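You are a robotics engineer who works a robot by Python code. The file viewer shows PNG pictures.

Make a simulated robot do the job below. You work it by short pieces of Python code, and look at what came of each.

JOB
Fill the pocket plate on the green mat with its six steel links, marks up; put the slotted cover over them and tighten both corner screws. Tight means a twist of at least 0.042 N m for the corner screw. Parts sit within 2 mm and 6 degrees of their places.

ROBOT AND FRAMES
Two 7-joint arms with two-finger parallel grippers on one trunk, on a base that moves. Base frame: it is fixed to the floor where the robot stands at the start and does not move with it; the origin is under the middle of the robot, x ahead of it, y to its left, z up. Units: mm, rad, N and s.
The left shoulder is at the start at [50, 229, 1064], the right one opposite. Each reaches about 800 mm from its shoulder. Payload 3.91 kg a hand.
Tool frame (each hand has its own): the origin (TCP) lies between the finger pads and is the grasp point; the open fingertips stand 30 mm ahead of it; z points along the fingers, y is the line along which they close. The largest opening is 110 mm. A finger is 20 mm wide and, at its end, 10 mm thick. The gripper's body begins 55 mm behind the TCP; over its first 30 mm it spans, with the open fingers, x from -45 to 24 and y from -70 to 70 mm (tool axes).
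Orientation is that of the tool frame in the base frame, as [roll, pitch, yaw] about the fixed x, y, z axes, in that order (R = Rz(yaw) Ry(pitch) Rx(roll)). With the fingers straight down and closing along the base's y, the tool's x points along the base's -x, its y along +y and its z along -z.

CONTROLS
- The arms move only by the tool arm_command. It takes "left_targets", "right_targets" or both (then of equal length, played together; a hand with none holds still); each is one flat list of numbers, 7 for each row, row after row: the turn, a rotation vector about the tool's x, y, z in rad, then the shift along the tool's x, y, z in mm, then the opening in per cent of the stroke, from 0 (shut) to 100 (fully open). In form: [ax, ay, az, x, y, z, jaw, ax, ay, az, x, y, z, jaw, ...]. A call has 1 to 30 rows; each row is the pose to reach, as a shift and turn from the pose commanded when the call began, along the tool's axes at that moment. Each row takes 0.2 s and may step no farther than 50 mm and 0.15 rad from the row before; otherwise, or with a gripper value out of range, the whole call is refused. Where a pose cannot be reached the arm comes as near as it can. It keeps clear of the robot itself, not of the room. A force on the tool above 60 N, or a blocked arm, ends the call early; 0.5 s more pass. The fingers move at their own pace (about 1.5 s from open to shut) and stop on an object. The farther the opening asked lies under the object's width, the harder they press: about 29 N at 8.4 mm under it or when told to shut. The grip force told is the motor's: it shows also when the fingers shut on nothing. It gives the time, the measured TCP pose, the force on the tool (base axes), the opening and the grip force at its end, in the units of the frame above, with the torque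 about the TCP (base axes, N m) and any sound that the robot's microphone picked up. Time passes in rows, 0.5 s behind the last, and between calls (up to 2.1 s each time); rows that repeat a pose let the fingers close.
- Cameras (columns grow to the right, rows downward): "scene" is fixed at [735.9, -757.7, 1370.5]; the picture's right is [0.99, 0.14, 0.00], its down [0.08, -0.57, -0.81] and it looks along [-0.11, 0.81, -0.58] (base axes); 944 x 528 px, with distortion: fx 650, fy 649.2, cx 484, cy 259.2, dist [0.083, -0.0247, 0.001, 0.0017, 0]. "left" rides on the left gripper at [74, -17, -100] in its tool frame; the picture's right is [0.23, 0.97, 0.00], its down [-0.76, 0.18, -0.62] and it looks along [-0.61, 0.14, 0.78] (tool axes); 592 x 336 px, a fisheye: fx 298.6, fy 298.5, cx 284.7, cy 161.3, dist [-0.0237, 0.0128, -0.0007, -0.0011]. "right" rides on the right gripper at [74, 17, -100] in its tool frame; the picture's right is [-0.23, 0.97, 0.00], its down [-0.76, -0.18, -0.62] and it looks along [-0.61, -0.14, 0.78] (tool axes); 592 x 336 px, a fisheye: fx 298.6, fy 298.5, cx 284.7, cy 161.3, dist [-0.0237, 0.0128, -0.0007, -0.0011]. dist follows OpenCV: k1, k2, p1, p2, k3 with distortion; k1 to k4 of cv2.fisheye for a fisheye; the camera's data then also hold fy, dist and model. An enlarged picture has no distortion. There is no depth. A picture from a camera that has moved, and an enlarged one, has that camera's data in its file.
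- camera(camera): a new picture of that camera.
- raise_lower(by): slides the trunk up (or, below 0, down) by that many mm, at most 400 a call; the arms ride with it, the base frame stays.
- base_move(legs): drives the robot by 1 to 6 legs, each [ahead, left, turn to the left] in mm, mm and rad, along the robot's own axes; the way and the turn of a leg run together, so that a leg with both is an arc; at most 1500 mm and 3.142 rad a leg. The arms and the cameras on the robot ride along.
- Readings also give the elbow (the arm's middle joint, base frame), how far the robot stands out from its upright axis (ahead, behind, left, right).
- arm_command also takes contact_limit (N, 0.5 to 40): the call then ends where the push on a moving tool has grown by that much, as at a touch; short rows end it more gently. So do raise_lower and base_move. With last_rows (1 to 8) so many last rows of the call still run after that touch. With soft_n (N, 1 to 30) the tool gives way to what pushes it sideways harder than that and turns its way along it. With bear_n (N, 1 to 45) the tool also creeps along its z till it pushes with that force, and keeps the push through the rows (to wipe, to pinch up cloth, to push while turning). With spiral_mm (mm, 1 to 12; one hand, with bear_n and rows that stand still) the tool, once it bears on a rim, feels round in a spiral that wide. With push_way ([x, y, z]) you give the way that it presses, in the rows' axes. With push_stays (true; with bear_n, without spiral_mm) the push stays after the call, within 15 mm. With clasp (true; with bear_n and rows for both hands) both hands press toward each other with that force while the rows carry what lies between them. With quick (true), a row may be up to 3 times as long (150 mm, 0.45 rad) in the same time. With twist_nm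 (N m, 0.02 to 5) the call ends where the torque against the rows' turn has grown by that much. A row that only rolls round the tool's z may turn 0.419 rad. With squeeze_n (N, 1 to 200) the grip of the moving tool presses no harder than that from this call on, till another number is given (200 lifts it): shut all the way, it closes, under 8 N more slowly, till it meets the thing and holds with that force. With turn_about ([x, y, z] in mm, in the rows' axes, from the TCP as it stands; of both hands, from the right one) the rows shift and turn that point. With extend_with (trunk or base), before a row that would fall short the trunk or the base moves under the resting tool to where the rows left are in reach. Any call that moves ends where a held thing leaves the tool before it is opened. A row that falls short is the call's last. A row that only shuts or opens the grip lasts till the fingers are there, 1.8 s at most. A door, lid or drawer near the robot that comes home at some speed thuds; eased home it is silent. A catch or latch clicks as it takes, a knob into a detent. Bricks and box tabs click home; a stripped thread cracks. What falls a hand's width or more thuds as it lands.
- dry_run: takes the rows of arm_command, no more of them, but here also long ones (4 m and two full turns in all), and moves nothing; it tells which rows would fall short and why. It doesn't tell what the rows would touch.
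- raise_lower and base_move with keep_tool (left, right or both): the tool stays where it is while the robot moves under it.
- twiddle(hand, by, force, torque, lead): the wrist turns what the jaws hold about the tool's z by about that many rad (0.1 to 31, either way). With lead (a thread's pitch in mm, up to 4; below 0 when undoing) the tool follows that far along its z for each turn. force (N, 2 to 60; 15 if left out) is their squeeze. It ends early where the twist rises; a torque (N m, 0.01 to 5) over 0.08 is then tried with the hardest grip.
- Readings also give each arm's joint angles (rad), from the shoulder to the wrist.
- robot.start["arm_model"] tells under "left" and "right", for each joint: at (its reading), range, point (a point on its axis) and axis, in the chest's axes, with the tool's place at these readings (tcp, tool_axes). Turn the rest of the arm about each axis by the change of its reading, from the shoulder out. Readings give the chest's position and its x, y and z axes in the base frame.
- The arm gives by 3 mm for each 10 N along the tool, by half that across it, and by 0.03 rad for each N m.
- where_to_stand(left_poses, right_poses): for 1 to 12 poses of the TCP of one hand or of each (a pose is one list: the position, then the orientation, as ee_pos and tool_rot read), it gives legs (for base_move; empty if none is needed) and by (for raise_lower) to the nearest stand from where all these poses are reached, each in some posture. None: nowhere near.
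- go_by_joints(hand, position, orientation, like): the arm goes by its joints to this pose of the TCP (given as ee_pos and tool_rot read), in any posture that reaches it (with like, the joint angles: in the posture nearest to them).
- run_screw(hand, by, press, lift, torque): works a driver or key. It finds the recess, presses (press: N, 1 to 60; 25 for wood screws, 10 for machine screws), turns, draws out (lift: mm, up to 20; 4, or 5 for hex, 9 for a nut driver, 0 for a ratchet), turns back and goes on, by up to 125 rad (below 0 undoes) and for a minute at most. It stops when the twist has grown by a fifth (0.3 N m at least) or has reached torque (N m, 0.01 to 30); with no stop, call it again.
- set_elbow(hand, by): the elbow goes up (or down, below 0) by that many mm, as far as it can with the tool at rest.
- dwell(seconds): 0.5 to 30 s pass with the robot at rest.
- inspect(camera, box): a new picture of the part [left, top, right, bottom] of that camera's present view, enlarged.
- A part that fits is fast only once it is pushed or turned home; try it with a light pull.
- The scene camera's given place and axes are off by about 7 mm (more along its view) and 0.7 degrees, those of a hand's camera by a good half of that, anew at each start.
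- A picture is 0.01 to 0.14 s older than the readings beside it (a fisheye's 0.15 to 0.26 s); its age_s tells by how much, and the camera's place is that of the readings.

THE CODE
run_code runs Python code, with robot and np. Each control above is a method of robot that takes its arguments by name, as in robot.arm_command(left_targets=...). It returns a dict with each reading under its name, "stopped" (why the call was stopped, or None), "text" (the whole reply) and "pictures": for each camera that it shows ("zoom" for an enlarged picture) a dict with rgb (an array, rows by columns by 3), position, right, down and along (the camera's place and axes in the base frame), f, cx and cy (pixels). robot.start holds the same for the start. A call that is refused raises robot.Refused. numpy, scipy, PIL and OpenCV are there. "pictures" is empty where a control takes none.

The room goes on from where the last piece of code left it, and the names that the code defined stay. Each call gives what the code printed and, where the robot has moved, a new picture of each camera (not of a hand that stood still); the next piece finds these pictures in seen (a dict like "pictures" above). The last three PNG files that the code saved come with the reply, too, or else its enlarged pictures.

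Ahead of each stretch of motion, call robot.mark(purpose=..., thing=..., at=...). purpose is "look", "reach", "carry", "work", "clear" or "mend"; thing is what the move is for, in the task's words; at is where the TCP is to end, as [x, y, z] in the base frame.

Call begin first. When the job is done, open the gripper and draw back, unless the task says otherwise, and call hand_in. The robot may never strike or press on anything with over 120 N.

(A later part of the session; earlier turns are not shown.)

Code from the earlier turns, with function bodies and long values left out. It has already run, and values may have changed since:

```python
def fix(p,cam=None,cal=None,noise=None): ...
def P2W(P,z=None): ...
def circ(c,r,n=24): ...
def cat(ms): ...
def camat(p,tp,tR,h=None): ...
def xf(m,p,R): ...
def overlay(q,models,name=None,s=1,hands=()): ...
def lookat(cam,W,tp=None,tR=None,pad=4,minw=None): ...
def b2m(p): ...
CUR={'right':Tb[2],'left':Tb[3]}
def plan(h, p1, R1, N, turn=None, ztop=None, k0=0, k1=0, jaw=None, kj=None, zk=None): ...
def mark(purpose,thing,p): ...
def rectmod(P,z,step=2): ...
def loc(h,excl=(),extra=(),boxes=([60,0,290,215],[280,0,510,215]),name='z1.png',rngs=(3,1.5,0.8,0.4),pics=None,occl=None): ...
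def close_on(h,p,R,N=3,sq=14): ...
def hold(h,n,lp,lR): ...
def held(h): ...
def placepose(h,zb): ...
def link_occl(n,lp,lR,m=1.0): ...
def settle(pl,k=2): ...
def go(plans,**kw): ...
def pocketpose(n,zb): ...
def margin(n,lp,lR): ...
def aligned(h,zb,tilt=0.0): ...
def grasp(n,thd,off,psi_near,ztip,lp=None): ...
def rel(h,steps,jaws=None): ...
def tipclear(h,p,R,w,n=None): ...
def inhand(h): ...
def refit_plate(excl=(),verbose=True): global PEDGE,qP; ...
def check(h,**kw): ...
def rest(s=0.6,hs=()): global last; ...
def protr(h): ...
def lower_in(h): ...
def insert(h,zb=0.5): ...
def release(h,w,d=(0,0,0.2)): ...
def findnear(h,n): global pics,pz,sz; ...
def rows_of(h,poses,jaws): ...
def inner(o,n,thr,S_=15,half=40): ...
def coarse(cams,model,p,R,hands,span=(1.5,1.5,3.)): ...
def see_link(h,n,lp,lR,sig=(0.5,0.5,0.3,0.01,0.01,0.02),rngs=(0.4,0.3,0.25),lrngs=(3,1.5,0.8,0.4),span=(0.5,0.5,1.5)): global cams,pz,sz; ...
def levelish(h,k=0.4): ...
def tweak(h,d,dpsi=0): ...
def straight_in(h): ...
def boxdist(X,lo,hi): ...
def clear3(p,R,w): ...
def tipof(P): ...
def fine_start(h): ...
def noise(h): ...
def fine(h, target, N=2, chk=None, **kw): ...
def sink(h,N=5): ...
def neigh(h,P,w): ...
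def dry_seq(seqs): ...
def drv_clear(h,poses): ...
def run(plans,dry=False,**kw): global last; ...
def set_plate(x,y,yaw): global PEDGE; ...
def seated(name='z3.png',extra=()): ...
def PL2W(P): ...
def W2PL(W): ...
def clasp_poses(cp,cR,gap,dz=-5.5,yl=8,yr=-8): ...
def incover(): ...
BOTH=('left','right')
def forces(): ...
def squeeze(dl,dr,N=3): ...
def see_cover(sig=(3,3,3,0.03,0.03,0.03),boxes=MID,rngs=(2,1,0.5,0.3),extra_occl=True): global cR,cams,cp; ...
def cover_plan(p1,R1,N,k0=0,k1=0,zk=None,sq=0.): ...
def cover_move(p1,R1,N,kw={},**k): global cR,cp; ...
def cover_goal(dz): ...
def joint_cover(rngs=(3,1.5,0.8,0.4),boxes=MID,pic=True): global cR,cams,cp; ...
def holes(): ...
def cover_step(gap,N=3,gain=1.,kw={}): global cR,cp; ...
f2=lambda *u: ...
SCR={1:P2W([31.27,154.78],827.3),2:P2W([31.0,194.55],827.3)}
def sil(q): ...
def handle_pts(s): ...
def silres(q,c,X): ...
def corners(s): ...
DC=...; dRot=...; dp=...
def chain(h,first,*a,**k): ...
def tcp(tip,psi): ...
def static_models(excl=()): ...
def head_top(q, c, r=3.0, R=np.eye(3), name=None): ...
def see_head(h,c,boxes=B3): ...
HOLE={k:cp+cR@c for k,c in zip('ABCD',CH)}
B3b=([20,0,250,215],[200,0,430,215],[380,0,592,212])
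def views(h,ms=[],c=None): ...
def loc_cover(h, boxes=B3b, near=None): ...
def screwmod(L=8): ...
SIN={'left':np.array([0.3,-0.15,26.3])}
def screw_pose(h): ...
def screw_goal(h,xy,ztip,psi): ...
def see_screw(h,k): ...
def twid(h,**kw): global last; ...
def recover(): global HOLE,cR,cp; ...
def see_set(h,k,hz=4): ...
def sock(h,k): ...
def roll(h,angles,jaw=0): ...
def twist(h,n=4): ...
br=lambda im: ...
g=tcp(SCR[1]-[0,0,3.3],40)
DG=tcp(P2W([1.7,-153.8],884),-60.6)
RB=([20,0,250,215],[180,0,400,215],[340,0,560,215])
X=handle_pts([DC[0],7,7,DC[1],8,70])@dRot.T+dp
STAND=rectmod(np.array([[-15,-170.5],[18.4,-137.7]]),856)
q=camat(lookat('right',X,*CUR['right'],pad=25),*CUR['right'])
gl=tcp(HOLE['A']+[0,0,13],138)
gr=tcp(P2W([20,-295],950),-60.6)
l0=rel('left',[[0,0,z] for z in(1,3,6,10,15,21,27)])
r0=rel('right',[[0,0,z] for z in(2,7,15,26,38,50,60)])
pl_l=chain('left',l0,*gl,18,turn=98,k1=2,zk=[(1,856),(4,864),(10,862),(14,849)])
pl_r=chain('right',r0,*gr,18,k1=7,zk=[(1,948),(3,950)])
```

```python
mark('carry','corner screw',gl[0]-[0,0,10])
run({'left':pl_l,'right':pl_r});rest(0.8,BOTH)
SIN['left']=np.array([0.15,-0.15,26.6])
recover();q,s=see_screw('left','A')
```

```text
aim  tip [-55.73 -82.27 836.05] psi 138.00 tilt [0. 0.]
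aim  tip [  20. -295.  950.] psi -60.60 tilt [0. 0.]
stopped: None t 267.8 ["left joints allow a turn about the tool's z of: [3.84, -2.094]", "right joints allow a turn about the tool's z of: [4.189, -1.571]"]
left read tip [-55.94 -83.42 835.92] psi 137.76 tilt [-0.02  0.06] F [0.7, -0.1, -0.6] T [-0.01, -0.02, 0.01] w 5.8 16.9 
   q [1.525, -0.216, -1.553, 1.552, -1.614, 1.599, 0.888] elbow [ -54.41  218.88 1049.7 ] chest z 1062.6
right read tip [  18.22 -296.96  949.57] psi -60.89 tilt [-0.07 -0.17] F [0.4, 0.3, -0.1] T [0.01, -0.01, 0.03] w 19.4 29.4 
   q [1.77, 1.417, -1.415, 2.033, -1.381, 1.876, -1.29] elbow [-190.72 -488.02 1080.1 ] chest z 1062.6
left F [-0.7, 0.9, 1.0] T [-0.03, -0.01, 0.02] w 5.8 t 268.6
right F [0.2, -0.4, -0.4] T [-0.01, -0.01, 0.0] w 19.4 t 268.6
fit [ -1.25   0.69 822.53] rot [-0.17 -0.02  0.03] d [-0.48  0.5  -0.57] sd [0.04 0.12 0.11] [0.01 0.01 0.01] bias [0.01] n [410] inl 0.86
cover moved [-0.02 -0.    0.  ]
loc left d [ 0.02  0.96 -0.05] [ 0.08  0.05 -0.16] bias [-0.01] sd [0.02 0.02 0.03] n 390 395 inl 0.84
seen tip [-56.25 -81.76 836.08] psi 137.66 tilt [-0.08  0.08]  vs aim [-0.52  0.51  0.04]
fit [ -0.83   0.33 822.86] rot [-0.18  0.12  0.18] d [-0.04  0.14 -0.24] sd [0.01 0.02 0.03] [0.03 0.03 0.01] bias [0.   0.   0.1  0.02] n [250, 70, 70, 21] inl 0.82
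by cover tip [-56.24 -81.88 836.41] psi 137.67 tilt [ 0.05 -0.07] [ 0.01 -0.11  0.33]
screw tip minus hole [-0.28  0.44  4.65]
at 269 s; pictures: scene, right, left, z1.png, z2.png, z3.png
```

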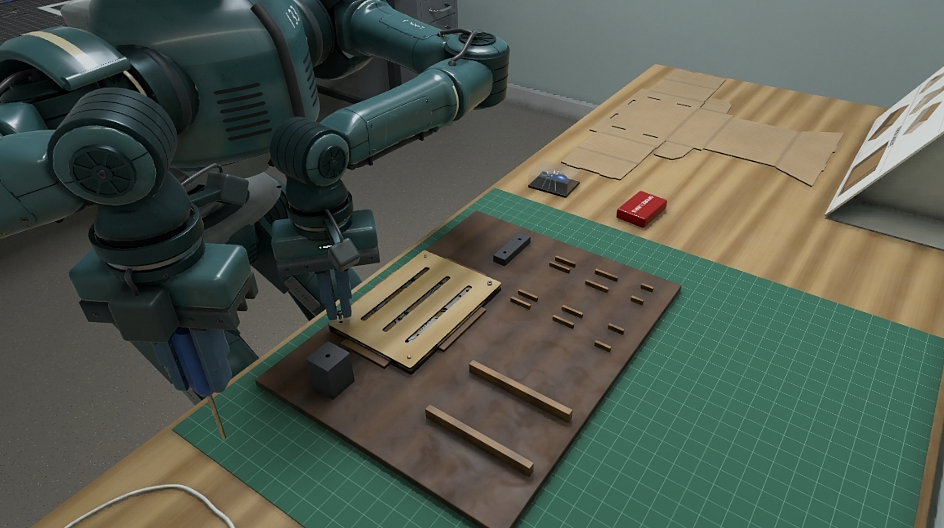

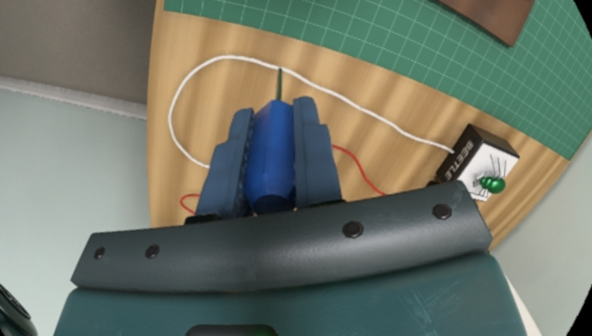

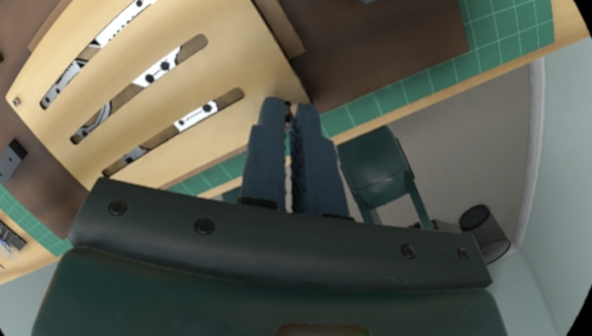

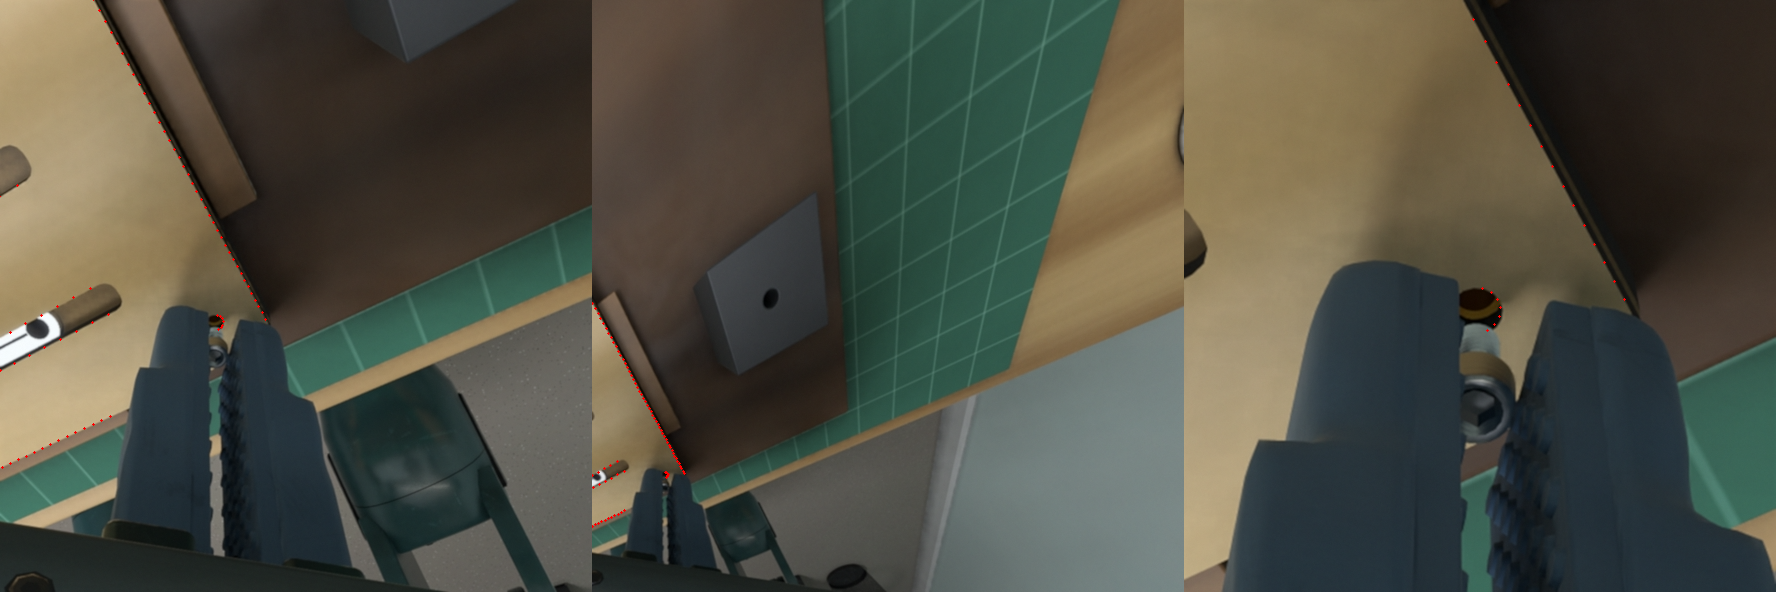

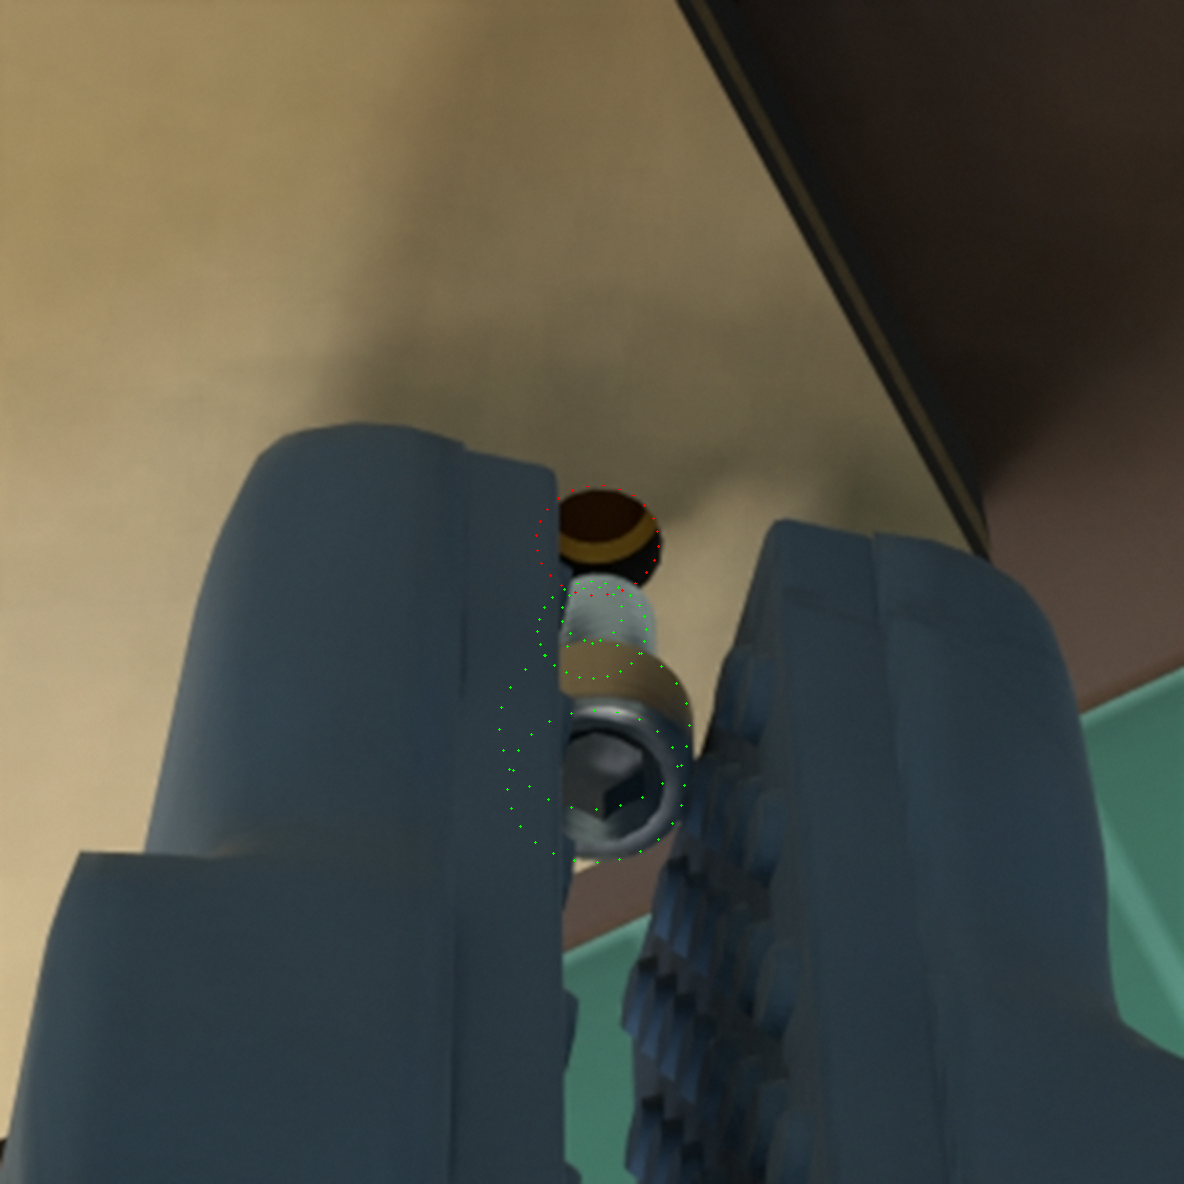

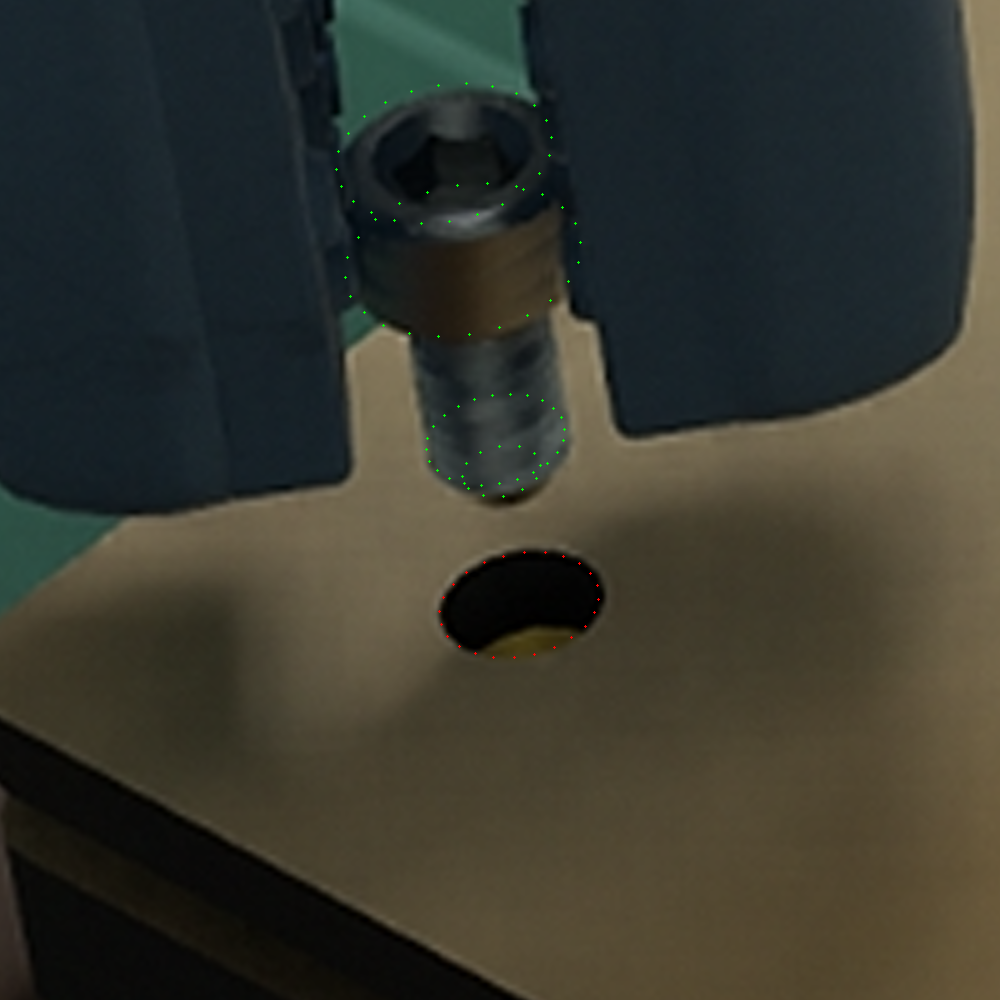

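```python
SIN['left']=np.array([0.35,-0.08,26.6])
go({'left':rel('left',[[0.05,-0.1,-1.2]]+[[0.1,-0.2,z] for z in(-3,-4.6,-5.8,-7,-8,-8.7,-9.2,-9.6,-9.9)])},contact_limit=2.5);rest(0.8,['left']);q,s=see_screw('left','A')
```

```text
aim  tip [-56.14 -82.04 826.4 ] psi 137.67 tilt [ 0.   -0.02]
stopped: None t 270.8 ["left joints allow a turn about the tool's z of: [3.84, -2.094]"]
left read tip [-57.03 -84.39 825.51] psi 137.76 tilt [-0.02  0.06] F [0.4, -0.1, 1.3] T [0.04, 0.0, 0.01] w 5.8 16.8 
   q [1.511, -0.218, -1.571, 1.548, -1.628, 1.583, 0.887] elbow [ -59.99  215.72 1046.3 ] chest z 1062.6
left F [0.0, -0.1, 0.3] T [-0.04, 0.0, -0.01] w 5.8 t 271.6
loc left d [1.16 0.55 0.92] [ 0.05  0.07 -0.08] bias [0.01] sd [0.02 0.02 0.03] n 354 358 inl 0.84
seen tip [-55.83 -82.2  826.87] psi 137.64 tilt [-0.09  0.04]  vs aim [ 0.31 -0.16  0.47]
fit [ -0.76   0.23 823.03] rot [-0.03  0.17  0.12] d [ 0.03  0.04 -0.07] sd [0.01 0.02 0.03] [0.03 0.03 0.01] bias [ 0.   -0.    0.06  0.02] n [235, 59, 57, 10] inl 0.86
by cover tip [-56.08 -82.09 826.89] psi 137.49 tilt [ 0.09 -0.05] [-0.25  0.11  0.02]
screw tip minus hole [ 0.07 -0.03 -4.76]
at 272 s; pictures: scene, left, z1.png, z2.png, z3.png
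```

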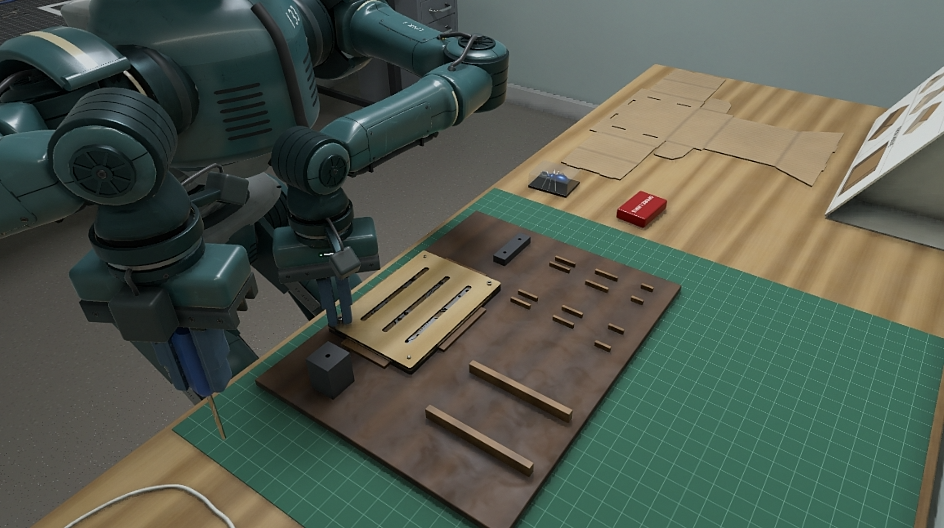

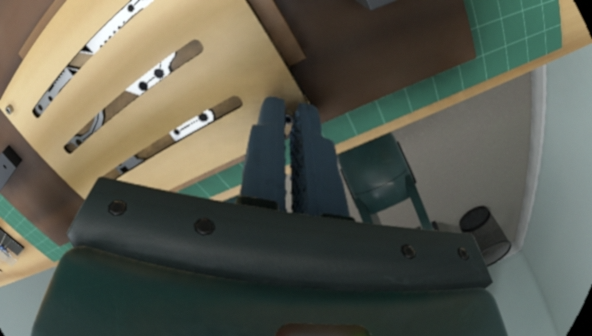

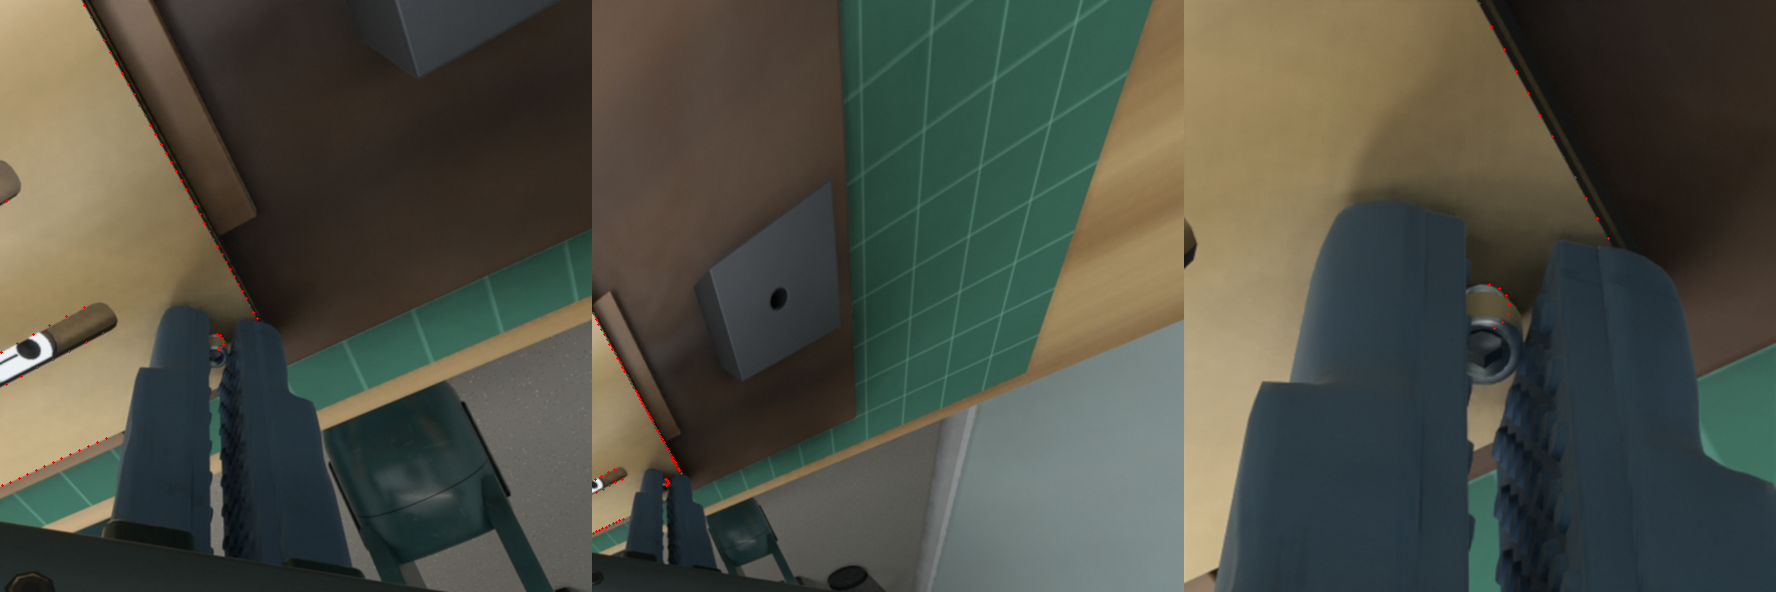

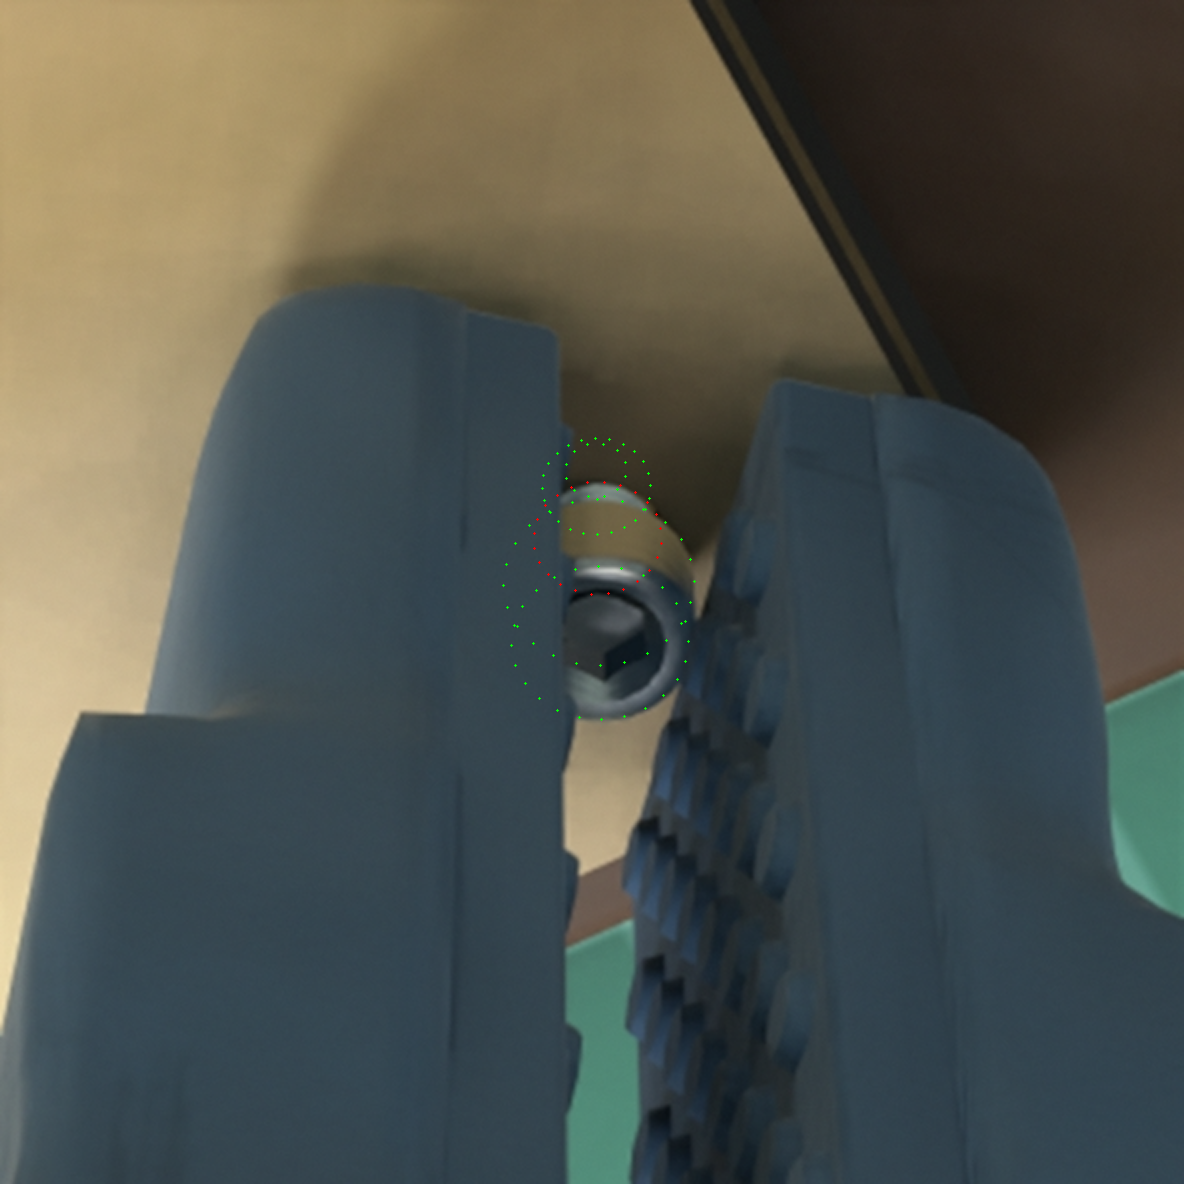

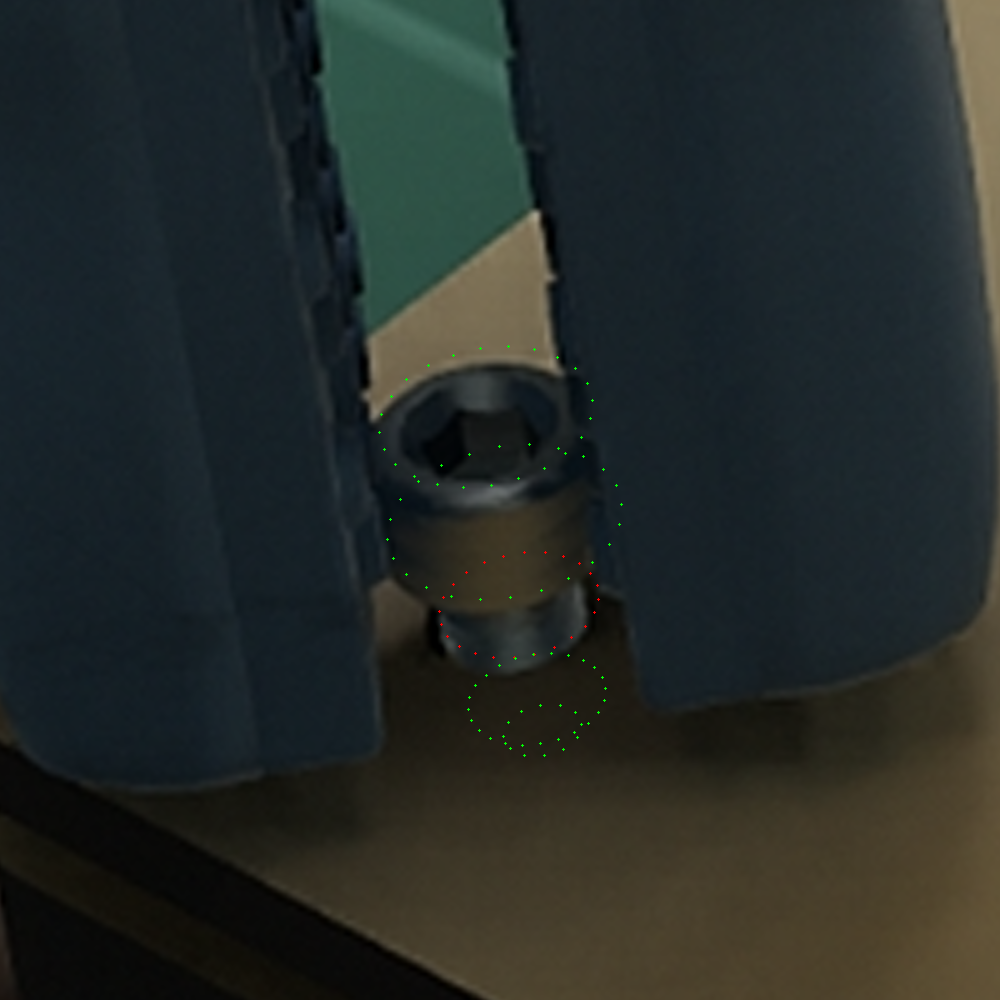

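```python
mark('work','corner screw',CUR['left'][0]-[0,0,1])
twid('left',by=6.28,force=15,torque=0.06,lead=0.7)
rest(0.6,['left']);q,s=see_set('left','A',6.55)
```

```text
time_s: 283.5
left_ee_pos: [473.1, -187.4, 856.3]
left_tool_rot: [-3.137, 0.005, 1.959]
left_contact_force: [0.9, 0.5, -0.1]
left_mean force: [-0.32, -0.24, -0.14]
left_ft_torque: [-0.01, -0.03, 0.02]
left_grip_width: 13.0
left_gripper_force: 0.0
left_joint angles: [1.574, -0.215, -1.625, 1.557, -1.569, 1.51, -2.246]
left_elbow: [600.9, 85.3, 1059.3]
fingers rolled: 6.283
strokes: 3
took 11.899999999999977 stopped None
read tip [-56.34 -84.86 825.31] psi -42.10 tilt [ 0.04 -0.39]
left F [0.5, 0.7, 0.1] T [0.01, -0.03, 0.0] w 13.0 t 284.1
fit [ -1.65   0.35 822.51] rot [-0.12 -0.01  0.02] d [-0.86  0.16 -0.59] sd [0.04 0.14 0.12] [0.02 0.01 0.01] bias [0.01] n [392] inl 0.85
cover moved [-0.39 -0.36  0.  ]
loc left d [1.79 1.36 0.3 ] [ 0.09 -0.07  0.01] bias [0.11] sd [0.02 0.03 0.02] n 464 268 inl 0.71
seen tip [-55.36 -82.81 825.56] psi -42.09 tilt [ 0.06 -0.27]  vs aim [0.98 2.05 0.25]
fit [ -1.08  -0.14 822.99] rot [-0.06  0.    0.03] d [ 0.09  0.03 -0.11] sd [0.03 0.02 0.03] [0.02 0.01 0.01] bias [ 0.04  0.07  0.17 -0.  ] n [118, 350, 22] inl 0.61
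by cover tip [-55.53 -82.79 825.65] psi -42.15 tilt [ 0.08 -0.28] [-0.17  0.02  0.1 ]
hole in tool [ 0.54 -0.32 32.55]
head minus hole: hand [ 0.34 -0.    6.55] scene [0.14 0.51 6.55] both [0.29 0.19 6.8 ] [np.float64(0.15580131477530249), np.float64(0.15580131477530887)] in tool [ 0.26 -0.12 26.  ]
at 284 s; pictures: scene, left, z2.png, z3.png, z1.png
```

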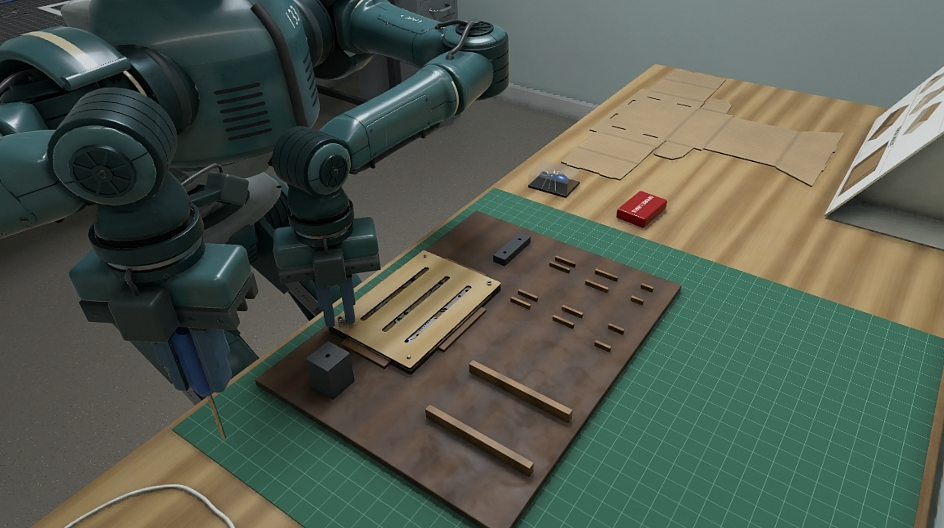

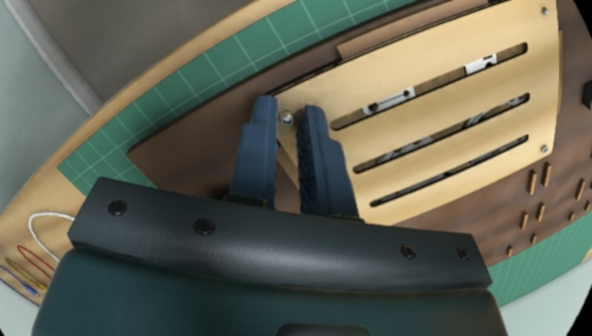

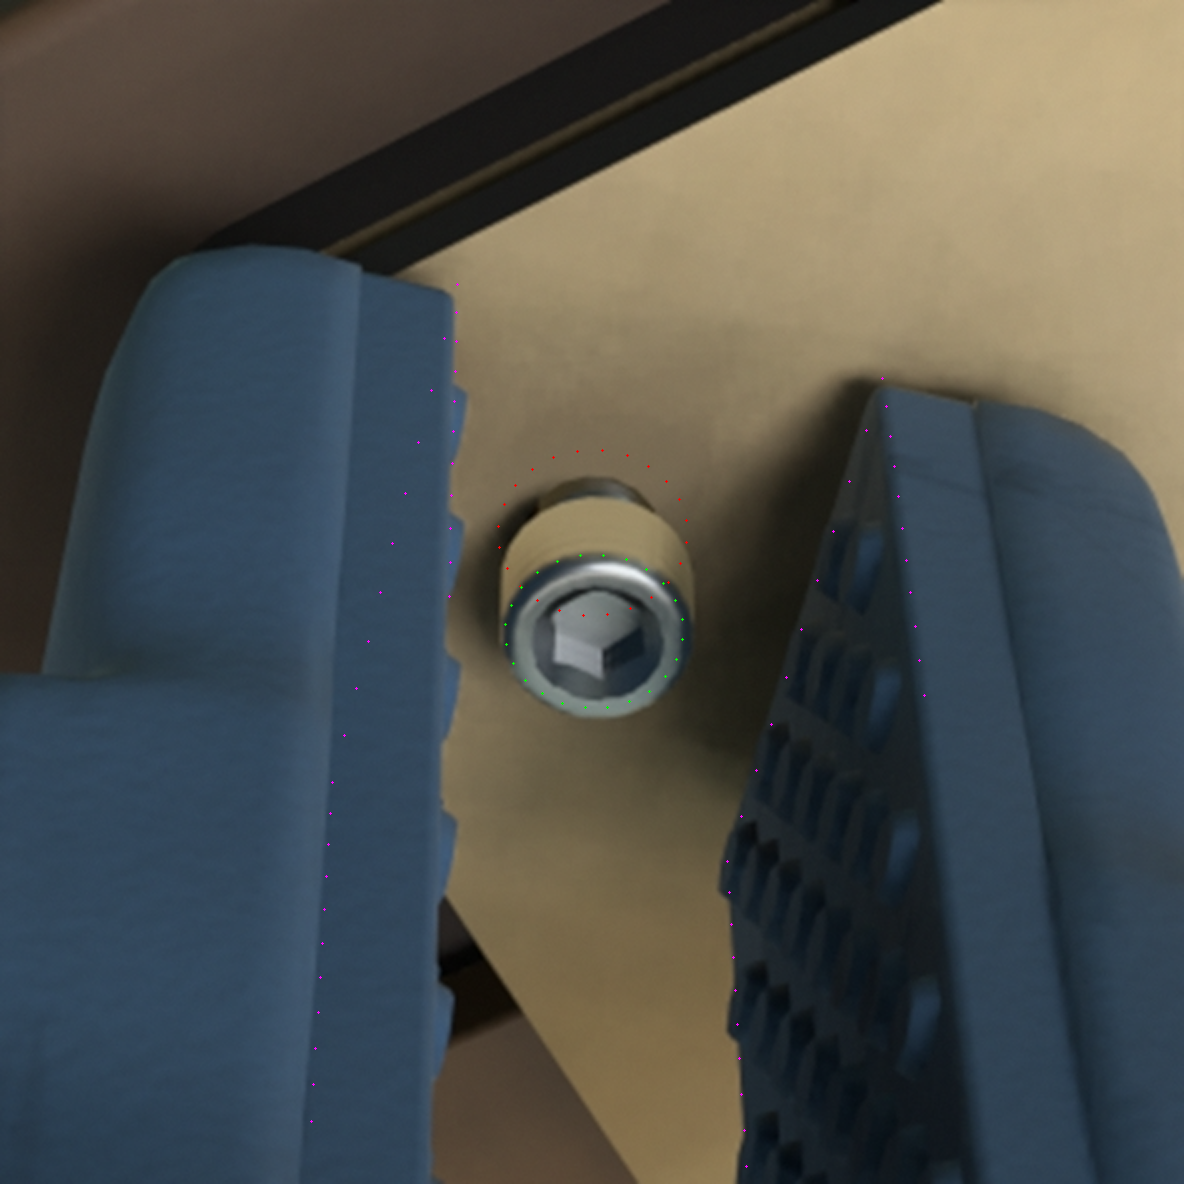

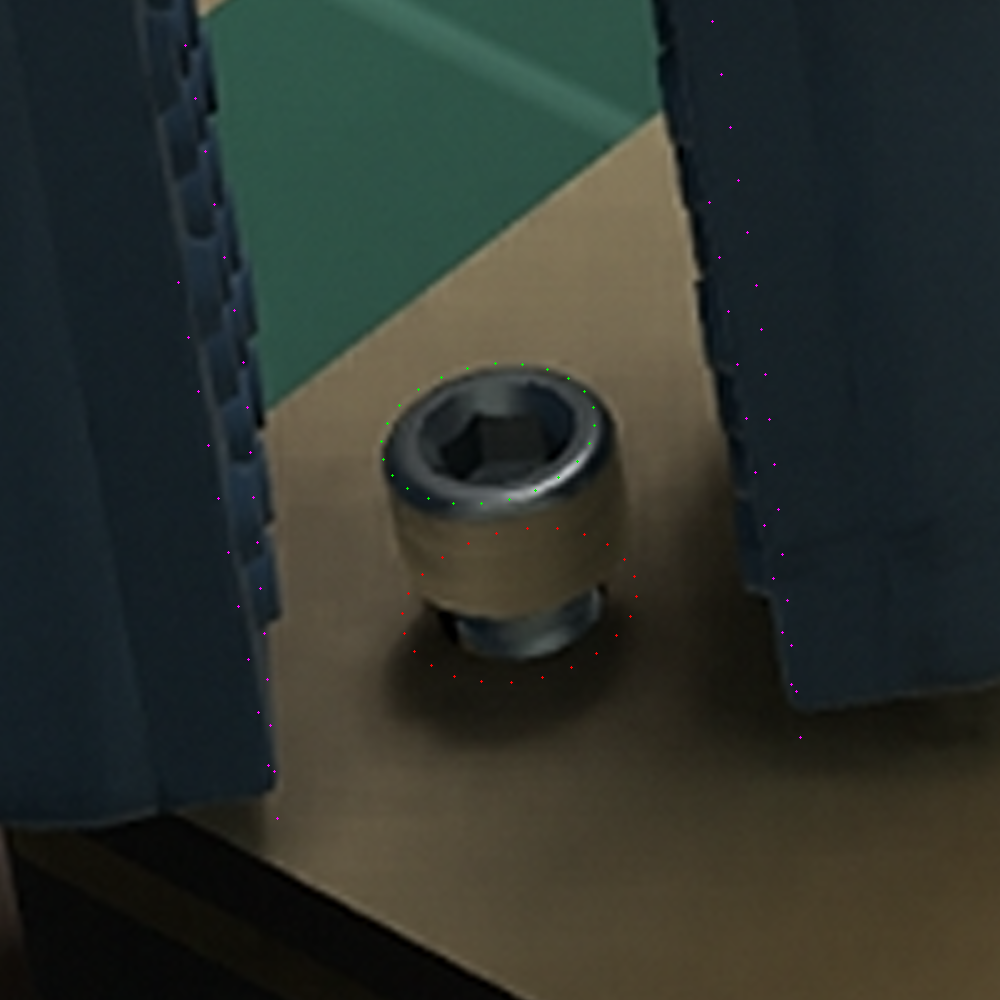

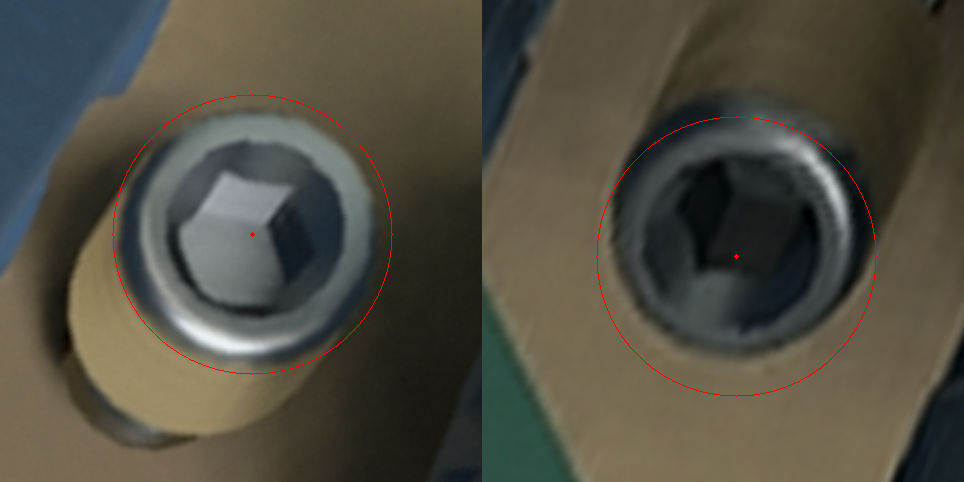

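```python
loc('right',boxes=([150,0,370,215],[370,0,590,215]))
tp,tR=CUR['right']
def shaft(t,n=None): return cat([circ(t,1.75,12),circ(t*[1,1,0]+[0,0,t[2]-20],2,12),circ(t*[1,1,0]+[0,0,40],2,12)])
t0=np.array([0,0,98.]);M=xf(shaft(t0),tp,tR)
q=camat(lookat('right',M[0][:24],tp,tR,minw=[48,48]),tp,tR);s=fix(lookat('scene',M[0]))
overlay(q,[M],'z2.png',2);overlay(s,[M],'z3.png',2)
```

```text
loc right d [1.72 1.62 1.11] [-0.09  0.14 -0.14] bias [-0.01] sd [0.03 0.05 0.05] n 66 1007 inl 0.96
seen tip [  19.93 -293.78  950.94] psi -60.89 tilt [-0.12 -0.23]  vs aim [-0.07  1.22  0.94]
at 284 s; pictures: z1.png, z2.png, z3.png
```

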